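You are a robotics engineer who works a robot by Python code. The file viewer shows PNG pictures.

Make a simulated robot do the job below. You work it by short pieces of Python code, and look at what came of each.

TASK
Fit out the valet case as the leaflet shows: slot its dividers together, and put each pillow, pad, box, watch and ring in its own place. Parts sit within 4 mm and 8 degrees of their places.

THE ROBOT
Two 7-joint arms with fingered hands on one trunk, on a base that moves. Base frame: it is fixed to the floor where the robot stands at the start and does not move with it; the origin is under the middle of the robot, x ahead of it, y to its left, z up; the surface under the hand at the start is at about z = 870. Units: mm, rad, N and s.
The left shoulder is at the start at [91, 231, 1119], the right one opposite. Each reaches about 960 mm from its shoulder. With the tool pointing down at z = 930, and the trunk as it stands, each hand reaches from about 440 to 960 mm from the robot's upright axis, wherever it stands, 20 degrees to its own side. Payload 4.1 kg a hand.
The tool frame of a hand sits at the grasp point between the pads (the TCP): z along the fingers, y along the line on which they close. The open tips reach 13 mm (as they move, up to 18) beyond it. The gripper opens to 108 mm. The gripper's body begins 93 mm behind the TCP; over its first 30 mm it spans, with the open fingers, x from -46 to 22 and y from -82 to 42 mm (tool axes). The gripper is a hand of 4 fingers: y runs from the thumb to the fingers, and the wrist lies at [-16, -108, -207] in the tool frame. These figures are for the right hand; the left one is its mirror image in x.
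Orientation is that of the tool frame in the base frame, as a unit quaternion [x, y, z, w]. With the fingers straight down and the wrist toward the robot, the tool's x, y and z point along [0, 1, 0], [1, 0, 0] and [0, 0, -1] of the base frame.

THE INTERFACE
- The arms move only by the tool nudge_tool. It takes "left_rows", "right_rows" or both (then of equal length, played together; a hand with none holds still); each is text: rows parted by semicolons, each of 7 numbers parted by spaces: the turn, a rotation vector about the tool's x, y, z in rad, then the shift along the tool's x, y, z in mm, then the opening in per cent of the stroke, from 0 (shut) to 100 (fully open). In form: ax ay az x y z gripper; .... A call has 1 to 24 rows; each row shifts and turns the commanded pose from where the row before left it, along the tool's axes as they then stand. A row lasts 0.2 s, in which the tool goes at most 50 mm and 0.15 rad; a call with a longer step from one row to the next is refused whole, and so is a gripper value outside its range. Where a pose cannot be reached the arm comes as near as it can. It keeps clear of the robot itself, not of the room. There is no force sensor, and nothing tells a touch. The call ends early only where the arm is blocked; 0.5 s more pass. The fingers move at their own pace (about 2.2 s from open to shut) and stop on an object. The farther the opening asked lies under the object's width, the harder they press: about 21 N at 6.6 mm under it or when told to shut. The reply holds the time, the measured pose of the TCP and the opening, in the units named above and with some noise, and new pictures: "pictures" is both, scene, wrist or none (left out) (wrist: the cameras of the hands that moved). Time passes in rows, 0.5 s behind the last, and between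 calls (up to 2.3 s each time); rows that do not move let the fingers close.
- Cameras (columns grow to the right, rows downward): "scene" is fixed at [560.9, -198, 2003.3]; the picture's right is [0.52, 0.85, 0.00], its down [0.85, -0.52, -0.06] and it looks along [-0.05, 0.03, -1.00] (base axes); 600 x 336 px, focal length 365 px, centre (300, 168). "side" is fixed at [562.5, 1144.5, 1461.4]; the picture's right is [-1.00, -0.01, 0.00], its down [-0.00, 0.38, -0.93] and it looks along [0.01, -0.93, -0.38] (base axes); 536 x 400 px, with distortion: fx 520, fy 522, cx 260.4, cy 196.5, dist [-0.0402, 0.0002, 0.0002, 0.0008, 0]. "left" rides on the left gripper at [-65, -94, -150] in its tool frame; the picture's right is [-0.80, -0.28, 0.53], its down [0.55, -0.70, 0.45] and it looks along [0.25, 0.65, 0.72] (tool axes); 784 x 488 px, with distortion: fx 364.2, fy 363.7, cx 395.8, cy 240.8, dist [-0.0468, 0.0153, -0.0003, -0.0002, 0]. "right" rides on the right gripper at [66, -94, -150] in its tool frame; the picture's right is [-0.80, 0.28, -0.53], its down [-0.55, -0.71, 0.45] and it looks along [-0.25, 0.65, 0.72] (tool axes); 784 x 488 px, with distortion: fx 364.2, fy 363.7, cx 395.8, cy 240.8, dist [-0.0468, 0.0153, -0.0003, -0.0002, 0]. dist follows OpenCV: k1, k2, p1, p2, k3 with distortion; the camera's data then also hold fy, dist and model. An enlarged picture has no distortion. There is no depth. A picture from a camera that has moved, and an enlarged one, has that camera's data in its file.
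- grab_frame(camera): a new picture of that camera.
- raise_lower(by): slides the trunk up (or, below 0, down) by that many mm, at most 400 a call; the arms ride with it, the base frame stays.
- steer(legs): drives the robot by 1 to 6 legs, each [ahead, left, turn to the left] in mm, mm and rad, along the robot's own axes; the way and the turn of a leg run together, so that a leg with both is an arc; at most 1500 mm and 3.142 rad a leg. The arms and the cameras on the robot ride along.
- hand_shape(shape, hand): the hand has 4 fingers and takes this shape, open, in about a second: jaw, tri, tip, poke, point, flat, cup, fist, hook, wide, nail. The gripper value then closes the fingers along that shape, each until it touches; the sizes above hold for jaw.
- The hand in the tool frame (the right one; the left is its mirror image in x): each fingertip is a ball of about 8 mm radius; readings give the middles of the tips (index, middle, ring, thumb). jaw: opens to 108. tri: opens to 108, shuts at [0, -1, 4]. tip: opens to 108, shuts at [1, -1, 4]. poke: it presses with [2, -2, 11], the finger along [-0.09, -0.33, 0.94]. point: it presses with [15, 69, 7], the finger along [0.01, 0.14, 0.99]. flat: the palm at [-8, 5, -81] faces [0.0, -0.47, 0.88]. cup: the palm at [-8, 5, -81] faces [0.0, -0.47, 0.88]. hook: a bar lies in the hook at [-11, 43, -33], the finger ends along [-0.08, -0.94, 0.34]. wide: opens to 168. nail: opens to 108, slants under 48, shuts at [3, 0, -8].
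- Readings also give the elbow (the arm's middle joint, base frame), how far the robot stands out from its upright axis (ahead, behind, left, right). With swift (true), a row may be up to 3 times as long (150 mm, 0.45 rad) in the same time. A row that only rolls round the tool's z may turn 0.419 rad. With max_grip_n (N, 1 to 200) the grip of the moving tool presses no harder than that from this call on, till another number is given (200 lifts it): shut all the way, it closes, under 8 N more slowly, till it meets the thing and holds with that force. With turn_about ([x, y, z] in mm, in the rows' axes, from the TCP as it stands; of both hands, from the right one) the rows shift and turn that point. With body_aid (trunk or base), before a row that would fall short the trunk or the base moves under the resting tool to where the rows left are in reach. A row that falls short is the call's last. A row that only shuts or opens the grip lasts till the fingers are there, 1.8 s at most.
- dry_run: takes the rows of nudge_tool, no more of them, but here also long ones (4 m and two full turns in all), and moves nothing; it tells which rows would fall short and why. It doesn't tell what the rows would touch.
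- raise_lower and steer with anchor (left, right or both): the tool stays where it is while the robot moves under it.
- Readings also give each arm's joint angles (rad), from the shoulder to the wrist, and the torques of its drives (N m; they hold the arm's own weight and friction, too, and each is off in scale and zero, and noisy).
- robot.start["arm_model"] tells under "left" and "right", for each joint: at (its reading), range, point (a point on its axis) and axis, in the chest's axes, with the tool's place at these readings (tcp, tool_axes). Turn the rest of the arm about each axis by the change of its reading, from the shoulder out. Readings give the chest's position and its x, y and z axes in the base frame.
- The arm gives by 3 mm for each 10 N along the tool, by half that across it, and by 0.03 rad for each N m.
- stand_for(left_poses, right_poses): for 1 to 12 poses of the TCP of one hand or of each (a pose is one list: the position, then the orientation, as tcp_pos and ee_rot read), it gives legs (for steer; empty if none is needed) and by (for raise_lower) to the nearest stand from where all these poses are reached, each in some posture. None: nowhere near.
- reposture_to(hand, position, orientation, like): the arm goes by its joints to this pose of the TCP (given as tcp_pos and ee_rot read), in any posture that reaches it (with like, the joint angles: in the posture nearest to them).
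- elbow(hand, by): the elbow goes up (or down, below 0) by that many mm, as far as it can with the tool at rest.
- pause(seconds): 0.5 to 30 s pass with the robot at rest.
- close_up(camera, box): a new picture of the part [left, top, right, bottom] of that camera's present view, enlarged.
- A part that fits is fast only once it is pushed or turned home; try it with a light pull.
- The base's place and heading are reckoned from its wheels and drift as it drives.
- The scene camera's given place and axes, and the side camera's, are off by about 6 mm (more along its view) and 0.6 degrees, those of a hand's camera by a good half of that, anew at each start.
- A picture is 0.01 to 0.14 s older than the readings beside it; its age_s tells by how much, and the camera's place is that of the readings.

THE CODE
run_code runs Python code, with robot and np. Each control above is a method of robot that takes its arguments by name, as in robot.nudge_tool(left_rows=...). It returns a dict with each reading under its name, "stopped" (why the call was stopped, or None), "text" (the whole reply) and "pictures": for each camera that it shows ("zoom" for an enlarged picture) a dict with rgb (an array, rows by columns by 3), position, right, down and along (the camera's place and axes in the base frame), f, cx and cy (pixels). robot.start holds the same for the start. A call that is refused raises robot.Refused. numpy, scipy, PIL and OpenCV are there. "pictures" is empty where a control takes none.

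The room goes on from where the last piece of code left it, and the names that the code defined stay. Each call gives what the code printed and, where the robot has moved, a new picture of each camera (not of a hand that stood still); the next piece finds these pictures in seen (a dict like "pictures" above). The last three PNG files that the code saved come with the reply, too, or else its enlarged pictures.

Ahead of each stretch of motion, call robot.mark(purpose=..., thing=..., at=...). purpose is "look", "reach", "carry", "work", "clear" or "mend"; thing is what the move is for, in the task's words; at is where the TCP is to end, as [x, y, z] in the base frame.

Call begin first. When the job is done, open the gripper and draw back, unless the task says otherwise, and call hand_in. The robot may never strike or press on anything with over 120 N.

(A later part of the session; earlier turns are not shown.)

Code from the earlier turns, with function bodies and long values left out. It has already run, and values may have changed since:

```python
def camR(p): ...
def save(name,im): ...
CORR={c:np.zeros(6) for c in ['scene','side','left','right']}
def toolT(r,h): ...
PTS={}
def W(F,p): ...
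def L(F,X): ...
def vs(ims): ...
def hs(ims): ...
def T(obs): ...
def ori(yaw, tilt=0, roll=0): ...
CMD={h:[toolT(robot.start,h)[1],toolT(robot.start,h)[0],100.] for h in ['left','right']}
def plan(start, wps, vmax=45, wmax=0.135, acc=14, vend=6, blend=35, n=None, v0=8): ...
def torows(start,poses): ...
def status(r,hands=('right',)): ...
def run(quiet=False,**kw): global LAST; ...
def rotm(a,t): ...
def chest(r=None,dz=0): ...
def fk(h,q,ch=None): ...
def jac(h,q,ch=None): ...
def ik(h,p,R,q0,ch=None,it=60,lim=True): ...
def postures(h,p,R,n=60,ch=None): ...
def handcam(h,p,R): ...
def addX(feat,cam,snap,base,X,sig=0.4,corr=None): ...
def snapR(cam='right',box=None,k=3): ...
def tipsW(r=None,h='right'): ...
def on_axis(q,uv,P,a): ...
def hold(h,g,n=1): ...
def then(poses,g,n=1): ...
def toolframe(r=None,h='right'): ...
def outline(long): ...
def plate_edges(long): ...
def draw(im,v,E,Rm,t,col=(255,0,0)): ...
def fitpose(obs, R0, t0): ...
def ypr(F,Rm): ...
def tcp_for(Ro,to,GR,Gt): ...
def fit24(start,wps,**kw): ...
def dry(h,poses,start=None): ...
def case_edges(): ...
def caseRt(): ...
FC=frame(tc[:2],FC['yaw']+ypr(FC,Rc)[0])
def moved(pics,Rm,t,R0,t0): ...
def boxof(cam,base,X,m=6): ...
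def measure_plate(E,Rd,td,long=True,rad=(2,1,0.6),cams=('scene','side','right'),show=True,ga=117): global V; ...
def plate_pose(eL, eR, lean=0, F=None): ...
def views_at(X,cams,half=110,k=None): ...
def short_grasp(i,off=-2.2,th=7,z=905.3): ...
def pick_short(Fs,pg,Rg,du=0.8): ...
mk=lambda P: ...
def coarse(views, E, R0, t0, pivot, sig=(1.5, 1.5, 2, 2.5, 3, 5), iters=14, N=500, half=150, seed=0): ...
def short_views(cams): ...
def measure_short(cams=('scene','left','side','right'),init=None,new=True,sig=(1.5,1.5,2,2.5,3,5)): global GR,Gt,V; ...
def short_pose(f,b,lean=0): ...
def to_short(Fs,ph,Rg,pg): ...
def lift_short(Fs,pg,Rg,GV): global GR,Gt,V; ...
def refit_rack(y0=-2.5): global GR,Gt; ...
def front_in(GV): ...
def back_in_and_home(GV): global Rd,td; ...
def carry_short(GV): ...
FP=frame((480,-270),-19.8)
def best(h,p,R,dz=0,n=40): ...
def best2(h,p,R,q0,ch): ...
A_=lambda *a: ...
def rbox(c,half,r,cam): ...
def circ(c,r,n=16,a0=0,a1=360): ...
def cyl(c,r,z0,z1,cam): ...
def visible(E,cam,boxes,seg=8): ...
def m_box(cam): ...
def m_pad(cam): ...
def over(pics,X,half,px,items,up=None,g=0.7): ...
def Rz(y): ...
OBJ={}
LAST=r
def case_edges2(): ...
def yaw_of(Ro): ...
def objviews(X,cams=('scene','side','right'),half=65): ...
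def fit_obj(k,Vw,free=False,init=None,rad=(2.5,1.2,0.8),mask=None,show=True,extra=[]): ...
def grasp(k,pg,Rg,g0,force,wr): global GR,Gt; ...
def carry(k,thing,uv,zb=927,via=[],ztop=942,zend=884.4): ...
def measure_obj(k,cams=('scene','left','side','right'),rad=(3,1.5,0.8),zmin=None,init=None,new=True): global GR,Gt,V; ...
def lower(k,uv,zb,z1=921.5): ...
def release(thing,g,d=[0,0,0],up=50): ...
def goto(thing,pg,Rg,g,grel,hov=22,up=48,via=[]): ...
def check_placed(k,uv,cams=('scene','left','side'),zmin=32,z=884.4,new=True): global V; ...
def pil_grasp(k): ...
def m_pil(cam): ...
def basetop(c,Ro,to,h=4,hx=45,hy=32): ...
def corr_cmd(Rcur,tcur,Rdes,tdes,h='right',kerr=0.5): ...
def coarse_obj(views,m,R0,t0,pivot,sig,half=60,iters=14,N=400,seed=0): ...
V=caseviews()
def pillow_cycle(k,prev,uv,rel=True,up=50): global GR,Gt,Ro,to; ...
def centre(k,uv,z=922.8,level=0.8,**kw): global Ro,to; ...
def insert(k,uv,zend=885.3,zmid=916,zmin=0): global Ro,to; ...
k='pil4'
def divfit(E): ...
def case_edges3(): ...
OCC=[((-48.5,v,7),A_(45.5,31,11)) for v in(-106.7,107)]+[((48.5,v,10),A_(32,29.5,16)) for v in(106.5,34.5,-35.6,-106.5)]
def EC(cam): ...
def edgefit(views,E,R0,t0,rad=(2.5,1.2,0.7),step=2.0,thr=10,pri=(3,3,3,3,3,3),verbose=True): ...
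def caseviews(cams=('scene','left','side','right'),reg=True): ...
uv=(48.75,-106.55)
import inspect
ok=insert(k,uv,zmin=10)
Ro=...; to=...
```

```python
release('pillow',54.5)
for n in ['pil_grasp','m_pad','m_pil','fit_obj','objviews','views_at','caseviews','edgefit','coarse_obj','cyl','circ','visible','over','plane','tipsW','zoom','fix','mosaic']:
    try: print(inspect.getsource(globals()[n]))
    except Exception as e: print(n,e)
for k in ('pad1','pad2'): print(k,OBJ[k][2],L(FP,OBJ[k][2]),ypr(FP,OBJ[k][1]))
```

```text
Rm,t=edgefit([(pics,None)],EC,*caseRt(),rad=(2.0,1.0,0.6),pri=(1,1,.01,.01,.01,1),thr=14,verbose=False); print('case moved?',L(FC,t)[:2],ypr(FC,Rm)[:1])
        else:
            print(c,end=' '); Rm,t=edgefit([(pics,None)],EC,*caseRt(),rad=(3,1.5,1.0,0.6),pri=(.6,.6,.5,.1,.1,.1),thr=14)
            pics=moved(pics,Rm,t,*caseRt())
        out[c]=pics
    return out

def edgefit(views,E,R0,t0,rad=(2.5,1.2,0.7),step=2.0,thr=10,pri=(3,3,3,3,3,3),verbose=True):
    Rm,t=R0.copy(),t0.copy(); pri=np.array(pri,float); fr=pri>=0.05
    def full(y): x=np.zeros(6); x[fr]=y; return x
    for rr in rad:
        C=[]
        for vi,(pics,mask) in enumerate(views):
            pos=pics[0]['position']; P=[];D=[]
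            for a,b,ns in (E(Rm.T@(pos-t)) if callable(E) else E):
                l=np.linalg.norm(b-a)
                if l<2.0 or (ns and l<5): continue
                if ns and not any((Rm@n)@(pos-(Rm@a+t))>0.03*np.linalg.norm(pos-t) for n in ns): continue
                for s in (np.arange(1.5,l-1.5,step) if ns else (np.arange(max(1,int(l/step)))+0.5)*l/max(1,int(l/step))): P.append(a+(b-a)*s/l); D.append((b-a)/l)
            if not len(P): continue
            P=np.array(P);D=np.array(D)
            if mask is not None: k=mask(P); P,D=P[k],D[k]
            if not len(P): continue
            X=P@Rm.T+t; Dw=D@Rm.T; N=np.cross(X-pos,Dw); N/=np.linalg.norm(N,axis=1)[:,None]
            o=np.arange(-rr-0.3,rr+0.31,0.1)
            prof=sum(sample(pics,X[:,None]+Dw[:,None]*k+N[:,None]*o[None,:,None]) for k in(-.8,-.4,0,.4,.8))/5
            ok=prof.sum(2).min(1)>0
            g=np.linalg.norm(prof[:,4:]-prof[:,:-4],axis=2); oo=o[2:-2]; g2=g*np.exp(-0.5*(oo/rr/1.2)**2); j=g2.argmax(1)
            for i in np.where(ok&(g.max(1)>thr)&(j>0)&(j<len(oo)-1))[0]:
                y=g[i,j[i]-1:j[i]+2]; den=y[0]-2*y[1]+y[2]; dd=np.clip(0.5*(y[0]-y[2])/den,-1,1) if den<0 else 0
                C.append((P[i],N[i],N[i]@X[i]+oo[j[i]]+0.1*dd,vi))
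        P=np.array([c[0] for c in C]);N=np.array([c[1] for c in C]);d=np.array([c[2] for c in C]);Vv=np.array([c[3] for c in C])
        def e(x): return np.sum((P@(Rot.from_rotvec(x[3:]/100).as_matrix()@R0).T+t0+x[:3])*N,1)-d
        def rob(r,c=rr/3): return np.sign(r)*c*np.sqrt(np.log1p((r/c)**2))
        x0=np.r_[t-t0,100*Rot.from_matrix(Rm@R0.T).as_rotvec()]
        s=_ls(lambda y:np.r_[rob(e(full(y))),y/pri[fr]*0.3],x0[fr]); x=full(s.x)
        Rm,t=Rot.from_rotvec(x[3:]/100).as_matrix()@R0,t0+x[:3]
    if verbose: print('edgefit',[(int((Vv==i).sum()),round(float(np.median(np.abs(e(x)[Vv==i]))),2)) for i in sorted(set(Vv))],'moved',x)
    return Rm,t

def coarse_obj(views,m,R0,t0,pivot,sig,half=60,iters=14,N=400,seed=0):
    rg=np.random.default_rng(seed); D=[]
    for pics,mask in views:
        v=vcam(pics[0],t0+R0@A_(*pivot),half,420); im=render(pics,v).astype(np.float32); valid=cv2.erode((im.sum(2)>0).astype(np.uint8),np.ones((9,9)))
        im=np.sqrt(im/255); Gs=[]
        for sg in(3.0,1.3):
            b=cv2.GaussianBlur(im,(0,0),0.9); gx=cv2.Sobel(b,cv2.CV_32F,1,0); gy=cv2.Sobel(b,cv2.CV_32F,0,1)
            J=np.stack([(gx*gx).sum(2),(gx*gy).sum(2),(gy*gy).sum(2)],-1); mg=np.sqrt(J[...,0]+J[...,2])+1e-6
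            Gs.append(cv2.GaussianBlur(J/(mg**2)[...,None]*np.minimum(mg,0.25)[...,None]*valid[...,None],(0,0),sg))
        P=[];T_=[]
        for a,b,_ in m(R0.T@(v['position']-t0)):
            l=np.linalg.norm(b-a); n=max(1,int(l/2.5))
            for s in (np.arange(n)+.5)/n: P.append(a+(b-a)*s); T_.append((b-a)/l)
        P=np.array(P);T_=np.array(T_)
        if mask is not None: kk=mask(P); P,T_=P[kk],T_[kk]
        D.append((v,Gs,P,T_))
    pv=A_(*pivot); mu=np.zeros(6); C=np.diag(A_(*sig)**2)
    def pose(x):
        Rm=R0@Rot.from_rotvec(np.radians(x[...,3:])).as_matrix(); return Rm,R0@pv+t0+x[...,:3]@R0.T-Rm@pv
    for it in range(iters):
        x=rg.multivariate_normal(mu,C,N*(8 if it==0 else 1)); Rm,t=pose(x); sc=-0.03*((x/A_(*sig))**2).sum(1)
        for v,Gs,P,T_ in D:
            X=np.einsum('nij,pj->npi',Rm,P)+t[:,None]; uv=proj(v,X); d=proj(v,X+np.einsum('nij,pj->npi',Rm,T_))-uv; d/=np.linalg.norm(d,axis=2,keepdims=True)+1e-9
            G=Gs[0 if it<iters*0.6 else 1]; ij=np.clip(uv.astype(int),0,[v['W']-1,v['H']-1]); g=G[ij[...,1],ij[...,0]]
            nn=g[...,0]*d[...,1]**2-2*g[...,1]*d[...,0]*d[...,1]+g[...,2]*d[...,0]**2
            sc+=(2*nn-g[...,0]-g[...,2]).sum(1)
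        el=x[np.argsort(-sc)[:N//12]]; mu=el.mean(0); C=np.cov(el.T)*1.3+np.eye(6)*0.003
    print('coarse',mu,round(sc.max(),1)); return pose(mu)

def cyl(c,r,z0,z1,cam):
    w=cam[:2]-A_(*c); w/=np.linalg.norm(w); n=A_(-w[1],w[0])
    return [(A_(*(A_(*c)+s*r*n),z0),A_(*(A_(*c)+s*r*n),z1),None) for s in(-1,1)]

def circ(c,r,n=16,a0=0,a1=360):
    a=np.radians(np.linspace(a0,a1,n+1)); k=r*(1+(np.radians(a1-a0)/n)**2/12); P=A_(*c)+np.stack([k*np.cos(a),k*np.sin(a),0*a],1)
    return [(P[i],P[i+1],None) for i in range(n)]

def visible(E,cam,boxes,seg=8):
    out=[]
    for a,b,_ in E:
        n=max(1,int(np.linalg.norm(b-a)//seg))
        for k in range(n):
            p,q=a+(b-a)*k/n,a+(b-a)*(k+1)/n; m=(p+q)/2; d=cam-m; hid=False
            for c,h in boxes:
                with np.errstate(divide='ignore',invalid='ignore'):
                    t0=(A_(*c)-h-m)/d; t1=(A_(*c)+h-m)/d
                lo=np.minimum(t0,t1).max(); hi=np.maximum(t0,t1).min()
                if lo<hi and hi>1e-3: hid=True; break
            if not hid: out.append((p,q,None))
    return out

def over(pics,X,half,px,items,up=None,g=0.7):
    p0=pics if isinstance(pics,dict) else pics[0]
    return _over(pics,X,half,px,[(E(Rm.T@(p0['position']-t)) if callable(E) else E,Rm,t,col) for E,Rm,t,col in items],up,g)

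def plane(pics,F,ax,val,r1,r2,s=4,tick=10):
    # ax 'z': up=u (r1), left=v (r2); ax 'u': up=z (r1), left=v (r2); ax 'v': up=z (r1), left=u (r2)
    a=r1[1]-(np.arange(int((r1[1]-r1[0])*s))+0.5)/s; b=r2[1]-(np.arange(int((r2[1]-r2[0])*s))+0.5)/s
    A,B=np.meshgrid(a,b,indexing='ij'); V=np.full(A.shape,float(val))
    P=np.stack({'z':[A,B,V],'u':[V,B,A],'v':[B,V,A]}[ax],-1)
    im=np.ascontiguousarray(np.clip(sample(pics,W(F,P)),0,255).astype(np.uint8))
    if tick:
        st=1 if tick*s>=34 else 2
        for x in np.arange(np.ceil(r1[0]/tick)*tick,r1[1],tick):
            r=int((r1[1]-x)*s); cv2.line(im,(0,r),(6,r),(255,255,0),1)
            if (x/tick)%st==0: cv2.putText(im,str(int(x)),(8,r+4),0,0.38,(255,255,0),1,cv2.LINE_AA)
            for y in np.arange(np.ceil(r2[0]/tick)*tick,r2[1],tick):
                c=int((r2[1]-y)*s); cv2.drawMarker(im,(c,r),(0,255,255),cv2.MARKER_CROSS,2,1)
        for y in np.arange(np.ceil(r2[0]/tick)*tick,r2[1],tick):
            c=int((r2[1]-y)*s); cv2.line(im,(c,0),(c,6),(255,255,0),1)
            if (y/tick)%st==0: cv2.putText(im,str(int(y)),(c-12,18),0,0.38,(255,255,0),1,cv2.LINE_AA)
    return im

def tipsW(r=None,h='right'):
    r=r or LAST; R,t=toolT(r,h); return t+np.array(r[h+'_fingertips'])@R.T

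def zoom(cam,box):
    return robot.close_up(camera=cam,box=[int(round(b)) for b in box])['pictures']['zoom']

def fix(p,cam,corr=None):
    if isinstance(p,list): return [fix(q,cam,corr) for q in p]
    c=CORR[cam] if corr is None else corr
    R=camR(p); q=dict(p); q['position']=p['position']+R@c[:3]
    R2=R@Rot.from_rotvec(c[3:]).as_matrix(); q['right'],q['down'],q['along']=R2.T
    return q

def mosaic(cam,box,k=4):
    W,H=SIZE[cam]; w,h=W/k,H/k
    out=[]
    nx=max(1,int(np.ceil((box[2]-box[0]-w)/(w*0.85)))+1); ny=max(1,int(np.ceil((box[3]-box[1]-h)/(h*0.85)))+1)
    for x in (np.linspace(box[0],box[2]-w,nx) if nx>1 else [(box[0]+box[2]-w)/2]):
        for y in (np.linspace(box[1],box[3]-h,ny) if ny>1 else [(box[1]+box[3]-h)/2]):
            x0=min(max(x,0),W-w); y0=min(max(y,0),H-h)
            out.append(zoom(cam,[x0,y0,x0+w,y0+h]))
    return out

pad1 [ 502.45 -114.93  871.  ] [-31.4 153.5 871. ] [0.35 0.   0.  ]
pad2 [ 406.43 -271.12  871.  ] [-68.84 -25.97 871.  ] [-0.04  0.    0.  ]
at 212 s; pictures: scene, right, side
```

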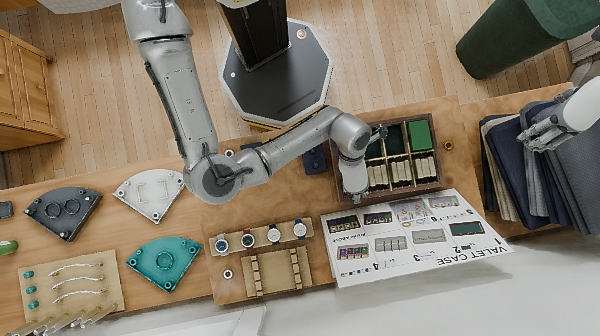

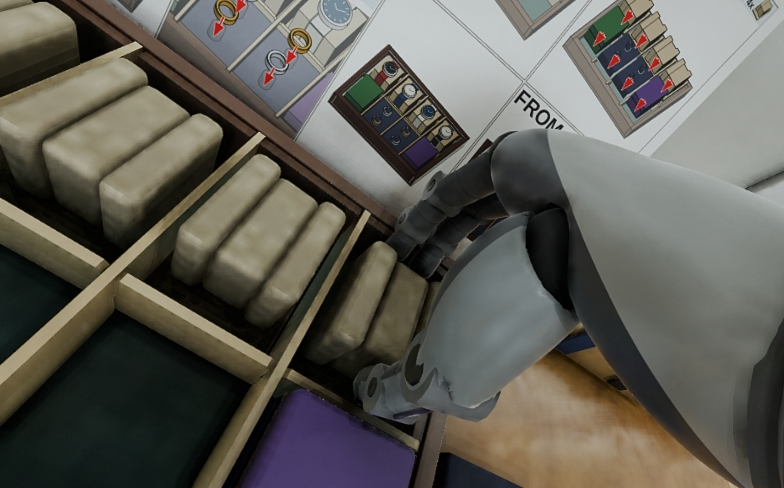

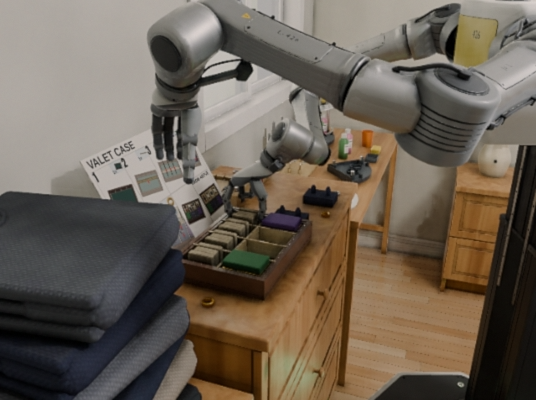

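```python
print(OCC); print(PTS); status(LAST,['right'])
```

```text
[((-48.5, -106.7, 7), array([45.5, 31. , 11. ])), ((-48.5, 107, 7), array([45.5, 31. , 11. ])), ((48.5, 106.5, 10), array([32. , 29.5, 16. ])), ((48.5, 34.5, 10), array([32. , 29.5, 16. ])), ((48.5, -35.6, 10), array([32. , 29.5, 16. ])), ((48.5, -106.5, 10), array([32. , 29.5, 16. ]))]
{'wB': array([ 661.63, -259.86,  925.1 ]), 'wK': array([ 635.33, -332.83,  925.15]), 'wR': array([ 608.96, -406.65,  925.23]), 'wW': array([ 582.94, -480.18,  925.33]), 'gA': array([ 399.88, -173.51,  878.78]), 'sA': array([ 353.36, -329.65,  878.85]), 'sB': array([ 666.87, -518.21,  878.84]), 'gB': array([681.16, 263.6 , 878.9 ]), 'leaf': array([ 662.03, -187.99,  874.54]), 'p1br': array([ 627.46, -194.36,  874.91]), 'p2br': array([ 597.09, -294.22,  874.91]), 'p2fr': array([ 513.08, -264.68,  874.91]), 'p3fl': array([ 477.73, -309.23,  874.93]), 'p3fr': array([ 459.27, -369.16,  874.92]), 'p3br': array([ 544.85, -394.77,  874.92]), 'p4fl': array([ 452.93, -411.98,  874.88]), 'cBR': array([ 654.45, -116.93,  919.99]), 'cFR': array([450.2 , -33.78, 919.85]), 'pg1b': array([ 522.7 , -122.45,  922.81]), 'pg1f': array([ 481.58, -107.76,  922.77]), 'pg2b': array([ 427.26, -278.45,  922.81]), 'pg2f': array([ 385.75, -263.81,  922.8 ]), 'p1bl': array([ 648.42, -135.12,  874.91]), 'vL': array([665.41, 200.95, 918.83]), 'vR': array([557.33, -63.01, 918.76]), 'vB1': array([728.65,  97.36, 918.71]), 'vB2': array([701.79,  31.73, 918.75]), 'vB3': array([674.9 , -33.9 , 918.75]), 'vF1': array([548.04, 171.85, 918.73]), 'vF2': array([521.18, 106.25, 918.74]), 'vF3': array([494.2 ,  40.59, 918.71]), 'd3L': array([ 784.79, -300.72,  912.33]), 'd3R': array([ 717.39, -488.88,  912.37]), 'd2L': array([ 760.06, -292.05,  912.43]), 'd2R':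 array([ 692.7 , -480.31,  912.4 ]), 'd1L': array([ 732.88, -283.94,  912.39]), 'd1R': array([ 665.58, -472.28,  912.37]), 'dLn1': array([ 807.38, -340.58,  912.32]), 'dLn2': array([ 783.45, -407.25,  912.37])}
right t 212.3 tcp [616.8 -48.  927.8] err [-0.54 -1.4   0.36] rot err deg [ 0.09  0.06 -0.06] w 59.3 stopped None
   tips [[9.7, 36.9, 4.5], [-10.0, 38.4, 3.9], [-26.4, -8.4, -62.1], [-3.9, -37.0, 2.3]] q [1.157, 0.553, -1.658, 1.826, 0.531, -1.499, 2.112] elbow [438.1, -346.1, 1234.5] tau [20.51, 4.56, 8.72, 3.7, -1.35, -0.22, -0.01] chest z 1353.5
at 212 s; pictures: none, as the robot has not moved
```

```python
def pad_grasp(k):
    m,Ro,to=OBJ[k]; Rg=ori(yaw_of(Ro)-2.8); return to+[0,0,42.3]-Rg@[-1.6,1.2,0],Rg
k='pad1'; pg,Rg=pad_grasp(k); print(pg,yaw_of(OBJ[k][1]))
goto('pad',pg,Rg,67,54.5,hov=22)
check_placed('pil4',(48.75,-106.55),z=885.5)
Vw=objviews(OBJ[k][2]+[0,0,25]); Ro,to=fit_obj(k,Vw); print(to-OBJ[k][2],ypr(FP,Ro),(tipsW()-to)@Ro)
```

```text
[ 501.95 -113.    913.3 ] -19.45091578708996
11 every row is in reach
right t 214.9 tcp [ 503.3 -113.6  937.8] err [ 1.35 -0.6   2.5 ] rot err deg [-0.38  0.16  0.08] w 70.9 stopped None
   tips [[10.5, 43.9, 3.6], [-8.7, 44.0, 4.3], [-26.8, -8.2, -60.6], [-5.2, -43.8, 3.0]] q [1.045, 0.735, -1.728, 2.229, 0.382, -1.703, 2.264] elbow [400.8, -418.4, 1226.8] tau [16.79, 4.56, 7.82, 5.4, -1.47, -0.2, 0.08] chest z 1354.4
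case moved? [ 0.   -0.01] [0.]
left edgefit [(1221, 0.08)] moved [-0.33 -0.37  0.71 -0.08 -0.15  0.29]
edgefit [(84, 0.21), (75, 0.18), (65, 0.13)] moved [-0.34 -0.66  0.14  0.    0.    0.17]
placed pil4 [-0.06 -0.74  0.14] yaw 0.09717825856808454
edgefit [(50, 0.52), (54, 0.14), (168, 0.24)] moved [ 0.01  1.21  0.    0.    0.   -1.14]
[0.01 1.21 0.  ] [-0.3  0.   0. ] [[ 44.99   9.29  63.12]
 [ 44.4   -9.91  62.56]
 [ -8.41 -25.64 127.59]
 [-43.22  -3.23  63.84]]
at 215 s; pictures: scene, right, side, b.png, a.png
```

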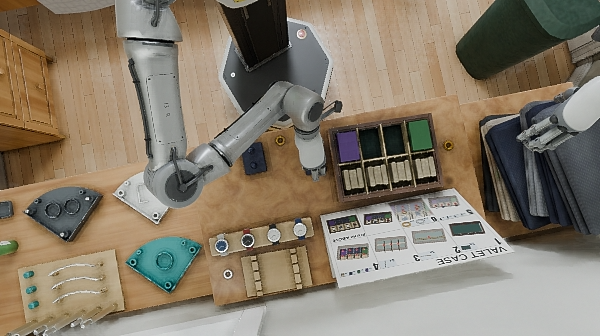

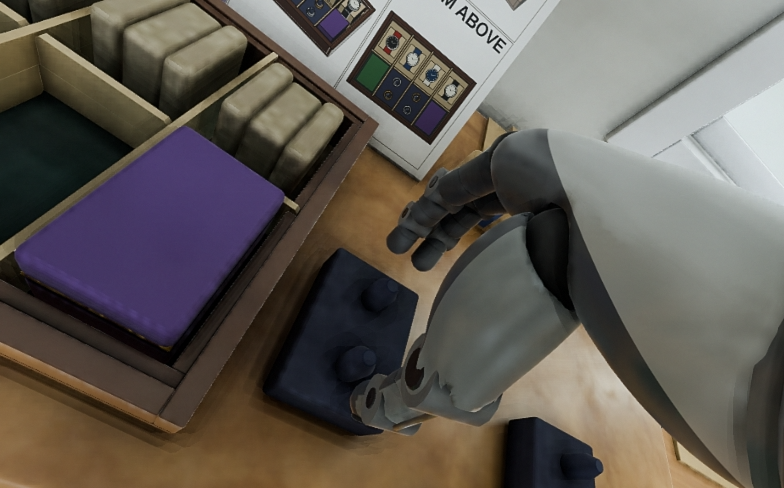

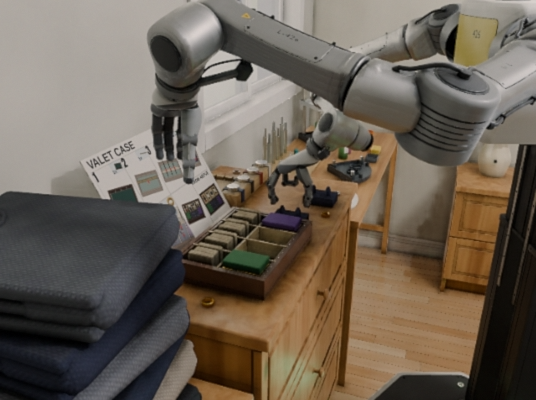

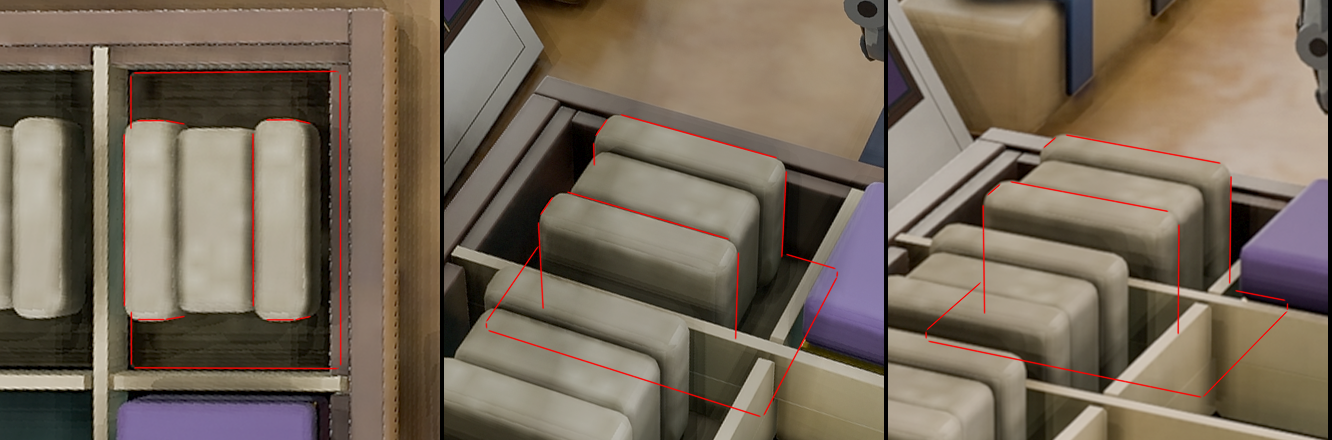

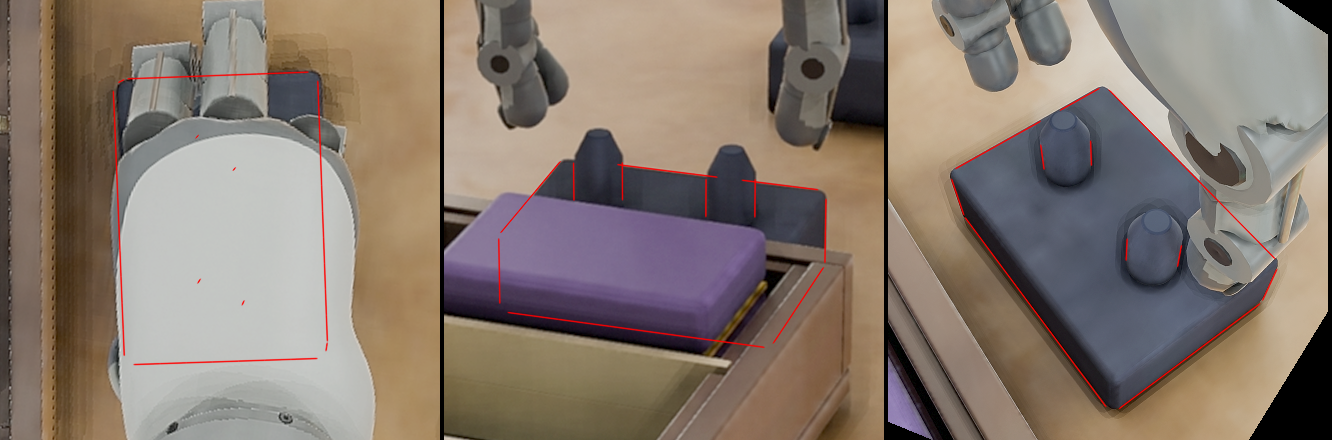

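```python
OBJ[k][1:]=[Ro,to]; pg,Rg=pad_grasp(k); e=toolT(LAST,'right')[1]-CMD['right'][0]
pg=pg-0.5*e
grasp(k,pg,Rg,67,12,(46,62))
Vw=objviews(OBJ[k][2]+[0,0,25],('side','right')); Ro,to=fit_obj(k,Vw,free=True); print(to-OBJ[k][2],ypr(FP,Ro),(tipsW()-to)@Ro)
```

```text
right t 217.3 tcp [ 502.9 -111.5  913.4] err [ 1.59 -0.01  1.35] rot err deg [-0.06  0.1  -0.1 ] w 51.9 stopped None
   tips [[9.7, 30.8, 4.6], [-9.2, 34.2, 4.2], [-26.8, -8.2, -60.6], [-3.2, -36.3, 3.5]] q [1.025, 0.712, -1.754, 2.178, 0.356, -1.679, 2.29] elbow [395.0, -414.8, 1214.9] tau [16.54, 4.34, 7.16, 5.26, -1.45, -0.36, 0.04] chest z 1352.7
edgefit [(38, 0.11), (137, 0.11)] moved [-1.52  0.89  0.66  2.58 -1.3   1.08]
[-1.52  0.89  0.66] [ 0.32  1.64 -0.2 ] [[ 32.86  10.76  36.68]
 [ 35.09  -8.3   37.65]
 [ -8.   -21.29 103.08]
 [-34.9    2.04  38.37]]
at 217 s; pictures: scene, right, side, a.png
```

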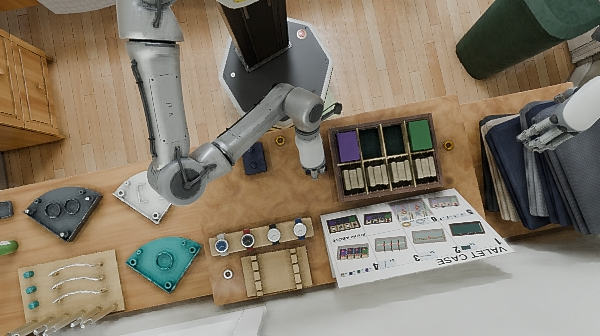

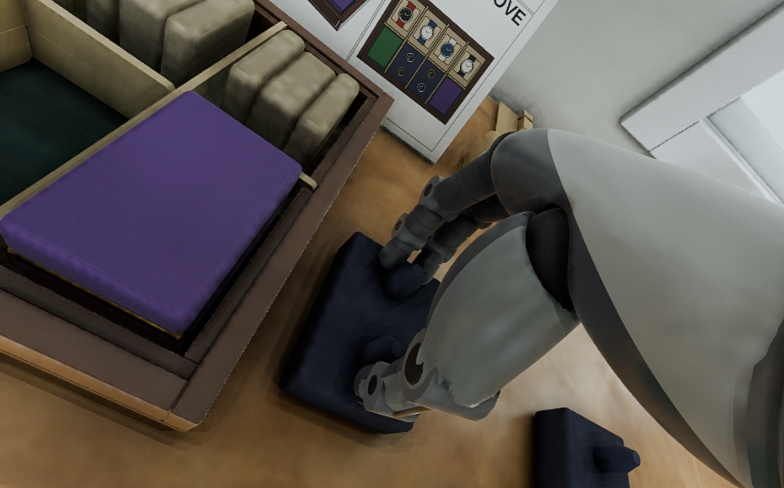

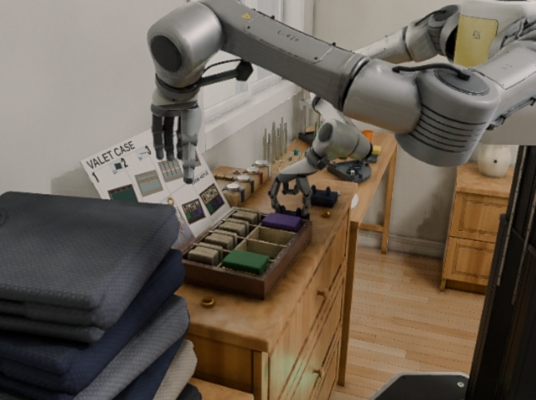

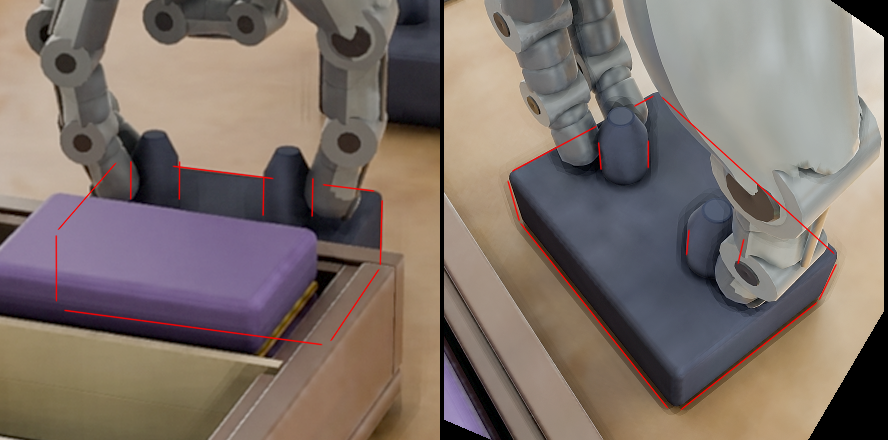

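```python
Ro,to=fit_obj(k,Vw,show=False); OBJ[k][1:]=[Ro,to]; R,t=toolT(LAST,'right'); GR,Gt=R.T@Ro,R.T@(to-t); print(ypr(FP,Ro),(tipsW()-to)@Ro)
uv=(-48.1,35.4); carry(k,'pad',uv,zb=925.5,ztop=942,zend=885.5)
Ro,to=measure_obj(k,rad=(4,2,1,0.7))
```

```text
edgefit [(38, 0.11), (137, 0.18)] moved [-1.67  0.44  0.    0.    0.    0.82]
[0.17 0.   0.  ] [[ 32.69  10.25  37.75]
 [ 34.98  -8.82  38.18]
 [ -8.31 -23.79 103.05]
 [-35.05   1.32  38.95]]
17 every row is in reach
right t 221.2 tcp [580.7 123.  966.8] err [-1.65  1.27 -1.1 ] rot err deg [-0.16  0.03  0.28] w 49.0 stopped None
   tips [[9.8, 30.2, 3.9], [-8.7, 33.2, 4.3], [-27.0, -4.1, -70.6], [-3.2, -34.0, 3.3]] q [1.258, 0.15, -1.564, 1.607, 0.693, -1.733, 2.217] elbow [445.5, -184.1, 1231.0] tau [19.7, 1.64, 9.27, 3.23, -1.48, -0.21, 0.12] chest z 1353.0
case moved? [-0.01 -0.02] [0.01]
left edgefit [(905, 0.16)] moved [-0.31 -0.3   0.85 -0.09 -0.09  0.28]
right edgefit [(523, 0.08)] moved [ 1.05  1.25  1.41  0.15 -0.14 -0.04]
edgefit [(36, 0.27), (124, 0.2), (52, 0.39), (103, 0.2)] moved [ 0.67  3.78  4.31  5.21  1.56 -0.58]
pad1 [-50.9   39.58 928.72] ypr [-0.09  2.26  1.93] tips [[ 31.69   8.29  34.91]
 [ 33.7  -10.34  35.4 ]
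 [ -6.98 -23.36 109.64]
 [-33.11  -1.29  33.8 ]]
at 221 s; pictures: scene, right, side, a.png
```

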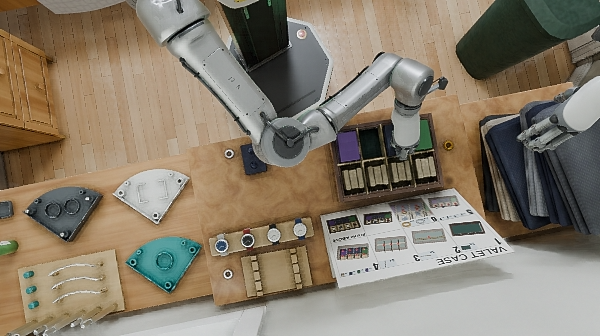

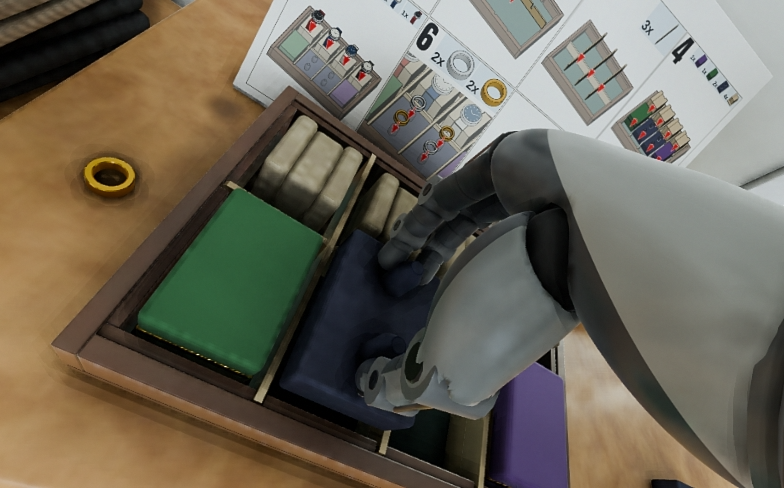

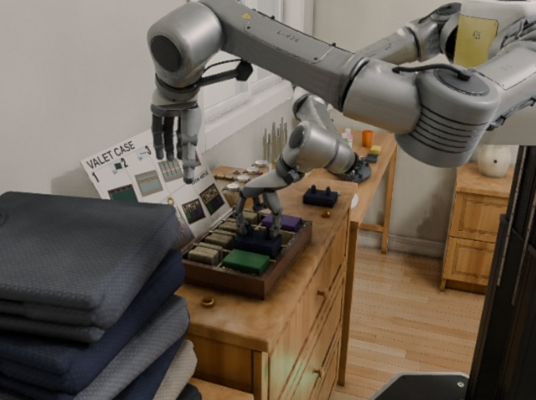

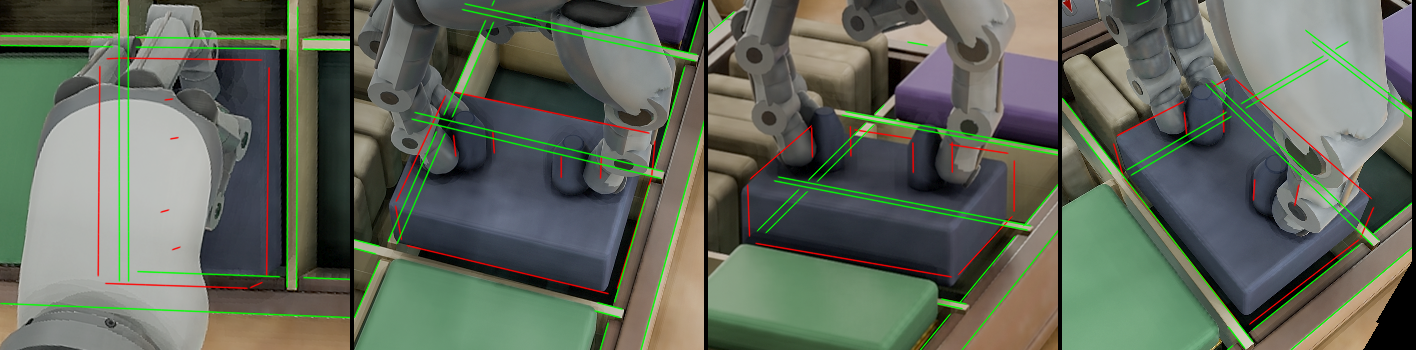

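```python
R,t=toolT(LAST,'right')
Ro0=FC['R']; to0=W(FC,[-49.5,36,924.5])
Ro,to=coarse_obj([(V[c],None) for c in V],m_pad,Ro0,to0,(0,0,38),(2,2,2,2,2,2))
print(L(FC,to),ypr(FC,Ro))
Ro,to=measure_obj(k,rad=(1.2,0.8),init=(Ro,to),new=False)
save('c.png',hs([over(V[c],to+[0,0,22],62,520,[(m_pad,Ro,to,(255,0,0))],up=[0,0,1],g=0.5) for c in ('left','side','right')]))
```

```text
coarse [ 4.19 -1.2  -1.55  0.89  0.73  0.71] 49.4
[-45.8   35.39 922.96] [0.71 0.89 0.73]
edgefit [(89, 0.06), (154, 0.05), (94, 0.25), (137, 0.11)] moved [ 0.13 -0.01  0.07 -0.91 -0.55  0.2 ]
pad1 [-45.68  35.43 923.03] ypr [0.83 0.53 0.24] tips [[ 27.63  11.01  39.83]
 [ 29.36  -7.66  39.69]
 [ -9.36 -22.34 114.66]
 [-37.31   2.44  40.33]]
at 221 s; pictures: a.png, c.png
```

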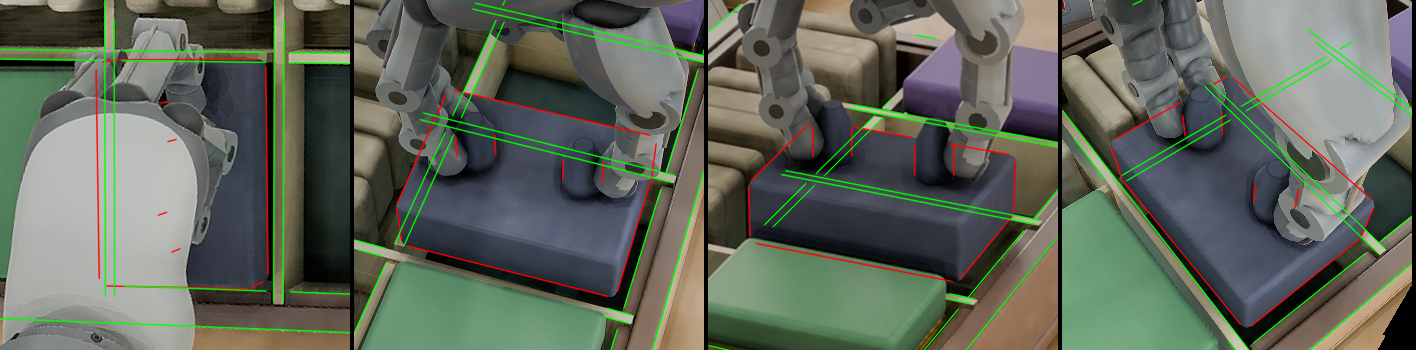

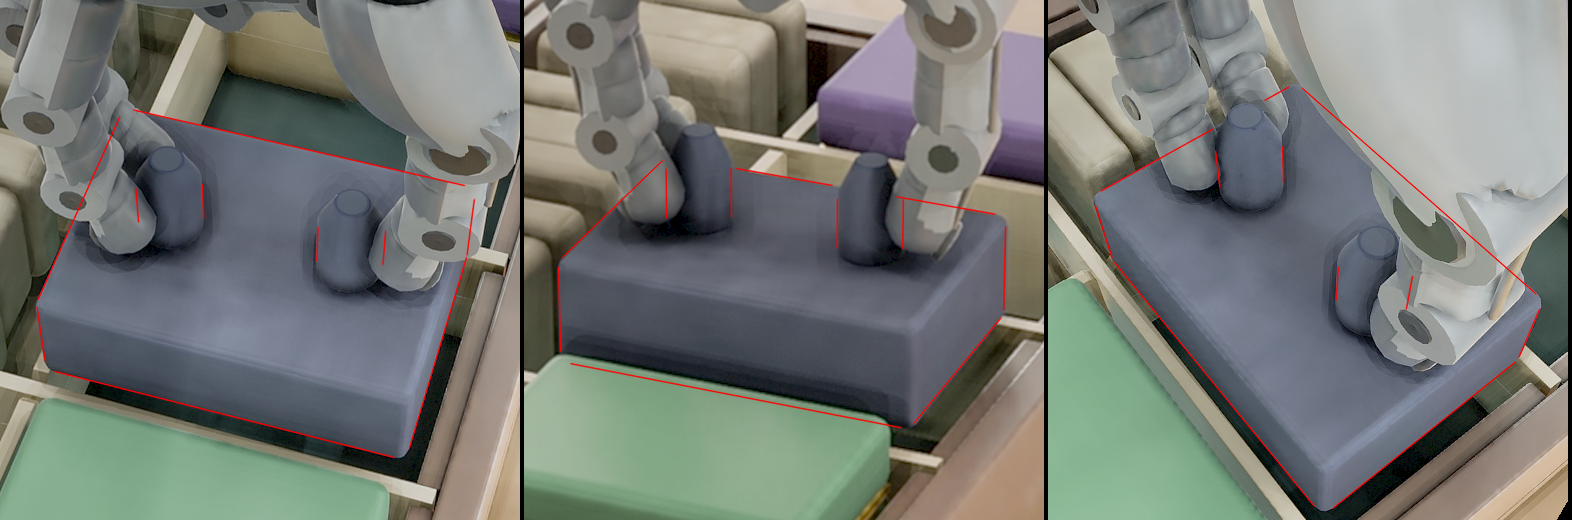

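```python
for cs in (('scene','left'),('left','side'),('right',),('scene','side'),('scene','right')):
    R1,t1=edgefit([(V[c],None) for c in cs],m_pad,Ro,to,rad=(1.2,0.8),pri=(3,3,3,3,3,4),verbose=False); print(cs,L(FC,t1),ypr(FC,R1))
for i in range(4):
    p=robot.grab_frame(camera='right'); print([kk for kk in p if 'tcp' in kk], p['pictures']['right']['position'])
R,t=toolT(LAST,'right'); print(t+R@[66,-94,-150])
T=tipsW()
def ball(c,r=7.7):
    def f(cam):
        w=cam/np.linalg.norm(cam); a=np.cross(w,[0,0,1.]); a/=np.linalg.norm(a); b=np.cross(w,a); an=np.linspace(0,2*np.pi,17); P=r*(np.cos(an)[:,None]*a+np.sin(an)[:,None]*b)
        return [(P[i],P[i+1],None) for i in range(16)]
    return (f,np.eye(3),c,(255,255,0))
save('c.png',hs([over(V[c],to+[0,0,30],55,520,[ball(T[0]),ball(T[3])],up=[0,0,1],g=0.5) for c in ('left','side','right')]))
save('b.png',hs([basetop(c,Ro,to,h=26) for c in ('scene','left','right')]))
```

```text
('scene', 'left') [-45.67  35.44 923.05] [0.75 0.56 0.33]
('left', 'side') [-45.63  35.07 922.65] [0.7  0.12 0.32]
('right',) [-45.79  35.51 923.55] [0.84 0.32 0.4 ]
('scene', 'side') [-45.76  35.37 922.86] [ 0.79 -0.04  0.04]
('scene', 'right') [-45.64  35.35 923.27] [ 0.83  0.06 -0.  ]
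[] [ 526.7  221.7 1116.5]
[] [ 526.7  221.7 1116.5]
[] [ 526.7  221.7 1116.5]
[] [ 526.7  221.7 1116.5]
[ 524.47  223.53 1116.55]
at 221 s; pictures: c.png, b.png
```

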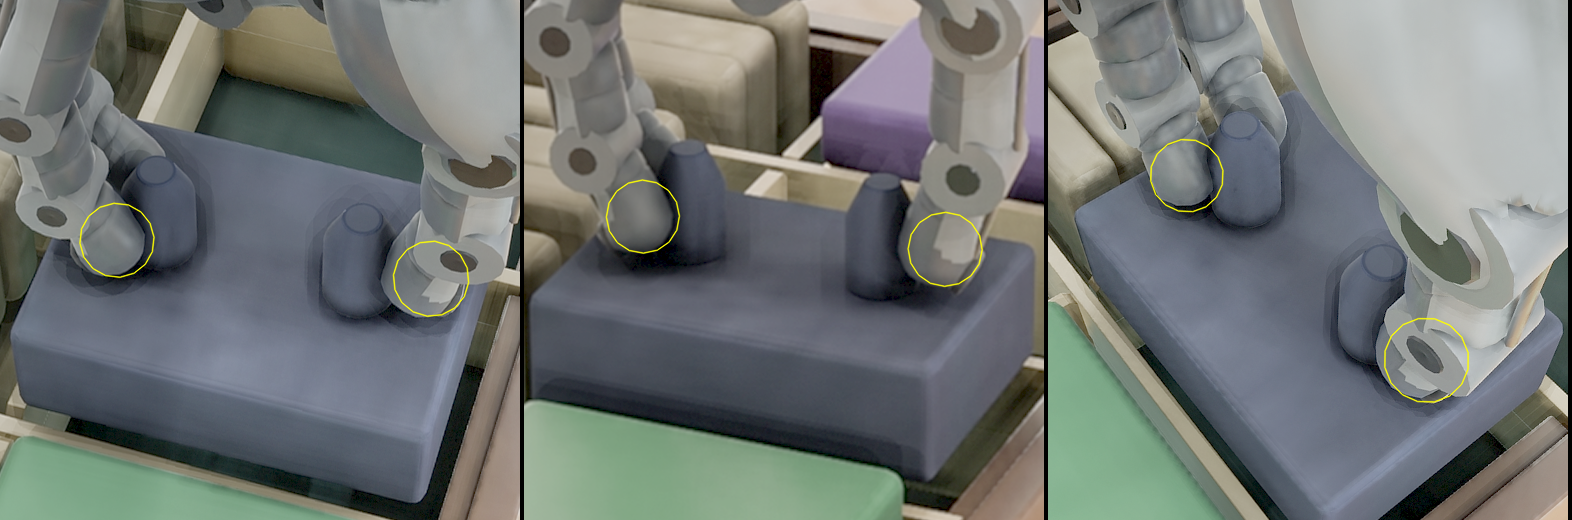

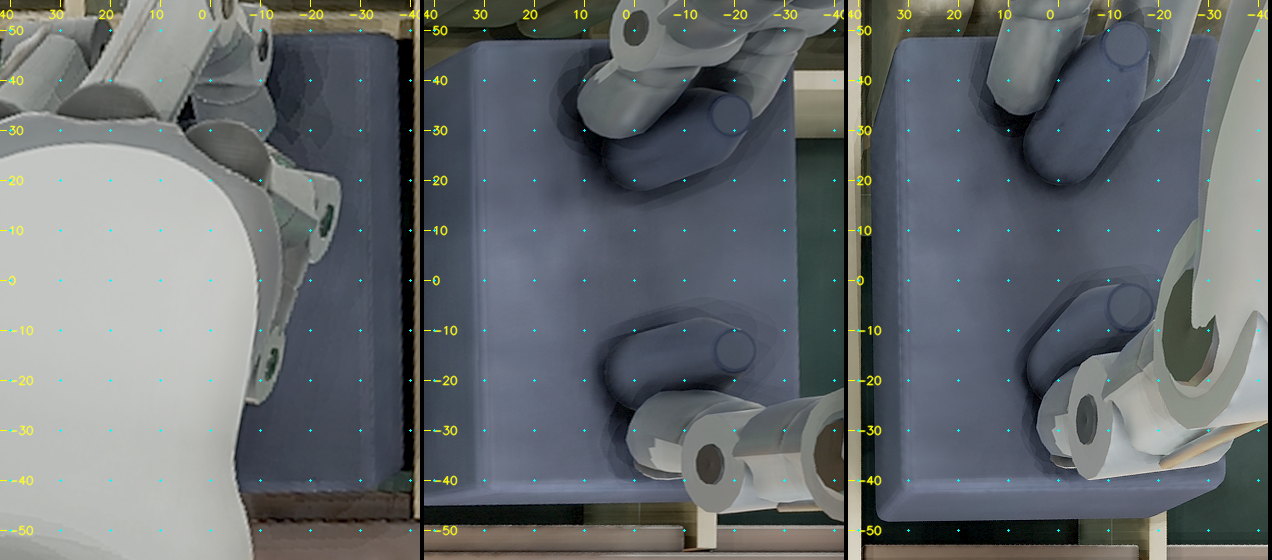

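```python
p=robot.grab_frame(camera='right'); print(p['text']); print(p.keys())
ps=robot.start['pictures']['right']; R,t=toolT(robot.start,'right'); print(R.T@(ps['position']-t), R.T@camR(ps))
print(CORR)
```

```text
taken
dict_keys(['stopped', 'text', 'taken', 'pictures'])
[  65.18  -93.53 -150.18] [[-0.8  -0.55 -0.25]
 [ 0.28 -0.71  0.65]
 [-0.53  0.45  0.72]]
{'scene': array([ 2.58, -2.55,  3.93, -0.  , -0.  , -0.  ]), 'side': array([-1.08, -2.84, -7.73,  0.  , -0.  , -0.  ]), 'left': array([-2.32,  3.08, -3.78, -0.  ,  0.  ,  0.  ]), 'right': array([-0.36,  2.24,  3.27,  0.  , -0.  , -0.  ])}
at 221 s; pictures: none, as the robot has not moved
```

```python
RCT=R.T@camR(ps); PCT=A_(65.6,-93.8,-150.1)
def toolC():
    p=robot.grab_frame(camera='right')['pictures']['right']; Rt=camR(p)@RCT.T; return Rt,np.array(p['position'])-Rt@PCT
def tipsW(r=None,h='right'):
    r=r or LAST; R,t=toolC() if (r is LAST and h=='right') else toolT(r,h); return t+np.array(r[h+'_fingertips'])@R.T
def setG(Ro,to):
    global GR,Gt
    R,t=toolC(); GR,Gt=R.T@Ro,R.T@(to-t)
def measure_obj(k,cams=('scene','left','side','right'),rad=(1.5,0.8),zmin=None,init=None,new=True,coarse=None):
    global V
    if new: V=caseviews(cams)
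    R,t=toolC(); Ro,to=init or (R@GR,t+R@Gt)
    mask=None if zmin is None else (lambda P:P[:,2]>zmin)
    if coarse: Ro,to=coarse_obj([(V[c],mask) for c in cams],OBJ[k][0],Ro,to,*coarse)
    Ro,to=fit_obj(k,{c:V[c] for c in cams},True,(Ro,to),rad,mask,extra=[(EC,*caseRt(),(0,255,0))])
    setG(Ro,to); print(k,L(FC,to),'ypr',ypr(FC,Ro),'tips',(tipsW()-to)@Ro,'arm err',(t-CMD['right'][0])@FC['R'])
    return Ro,to
Rt,tt=toolC(); print(tt-CMD['right'][0]); setG(Ro,to)
uv=(-48.0,35.4)
def insert(k,uv,zend=885.3,zmid=916,zmin=0,coarse=None):
    global Ro,to
    d=W(FC,[*uv,to[2]])-to; p0,R0,_=CMD['right']; R1=Rz(-ypr(FC,Ro)[0]*0.7)@R0
    run(right=[[p0+d*0.6,R1,0],[p0+d,R1,0]]+plan([p0+d,R1],[(p0+d+[0,0,zmid-to[2]],R1,0,3)],acc=3,vend=2,v0=2),quiet=True)
    Ro,to=measure_obj(k,rad=(2,1.2,0.7),zmin=zmin,coarse=coarse)
    if to[2]>zmid+2.2 or np.abs(ypr(FC,Ro)[1:]).max()>2.5: print('CAUGHT?'); return False
    p1,R1,_=CMD['right']; d=W(FC,[*uv,zend])-to; d[:2]*=0.6
    run(right=plan(CMD['right'],[(p1+d,R1,0,8)],acc=3,vend=1.5,v0=3))
    R,t=toolC(); print('by arm',L(FC,t+R@Gt)); return True
ok=insert(k,uv,zmin=8,coarse=((0,0,38),(1.2,1.2,1.2,1,1,1))); print(ok)
if ok: Ro,to=measure_obj(k,rad=(1.5,0.8),zmin=25)
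```

```text
[ 0.49  0.06 -1.39]
case moved? [-0.   -0.02] [0.01]
left edgefit [(886, 0.15)] moved [-0.37 -0.17  0.96 -0.1  -0.07  0.25]
right edgefit [(545, 0.1)] moved [ 1.1   0.22  0.63  0.08 -0.    0.02]
coarse [-0.34  0.76  0.83 -0.27  0.97 -0.95] 26.7
edgefit [(35, 0.12), (80, 0.08), (54, 0.22), (62, 0.23)] moved [ 0.03  0.11  0.11 -0.61 -0.34  0.64]
pad1 [-48.88  34.77 916.93] ypr [-0.22 -0.16  1.06] tips [[ 30.54   9.89  39.06]
 [ 32.43  -8.76  38.74]
 [ -6.99 -24.61 113.1 ]
 [-34.32   0.74  38.73]] arm err [ 0.7  -0.95 -1.42]
right t 224.4 tcp [579.4 122.9 928. ] err [-1.42  0.17 -1.24] rot err deg [-0.03  0.25  0.29] w 48.4 stopped None
   tips [[9.8, 30.2, 3.9], [-8.7, 33.2, 4.3], [-27.0, -4.1, -70.6], [-3.2, -34.0, 3.3]] q [1.213, 0.119, -1.614, 1.536, 0.654, -1.679, 2.232] elbow [438.3, -178.9, 1209.2] tau [19.98, 1.49, 8.93, 3.84, -1.43, -0.3, 0.06] chest z 1353.5
by arm [-51.15  34.68 885.63]
True
case moved? [-0.01 -0.01] [0.01]
left edgefit [(884, 0.12)] moved [-0.26 -0.37  0.8  -0.07 -0.12  0.29]
right edgefit [(536, 0.07)] moved [-0.9   1.05  1.65 -0.02  0.04  0.05]
edgefit [(15, 0.06), (59, 0.21), (23, 0.53), (44, 0.47)] moved [ 1.08  1.14 -0.17  0.15 -2.84  0.03]
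pad1 [-50.58  36.15 885.46] ypr [-0.18  0.48 -0.42] tips [[ 30.97   8.88  38.32]
 [ 32.85  -9.77  38.18]
 [ -4.66 -24.68 113.73]
 [-33.89  -0.23  39.77]] arm err [-2.11 -1.37 -1.09]
at 224 s; pictures: scene, right, side, a.png
```

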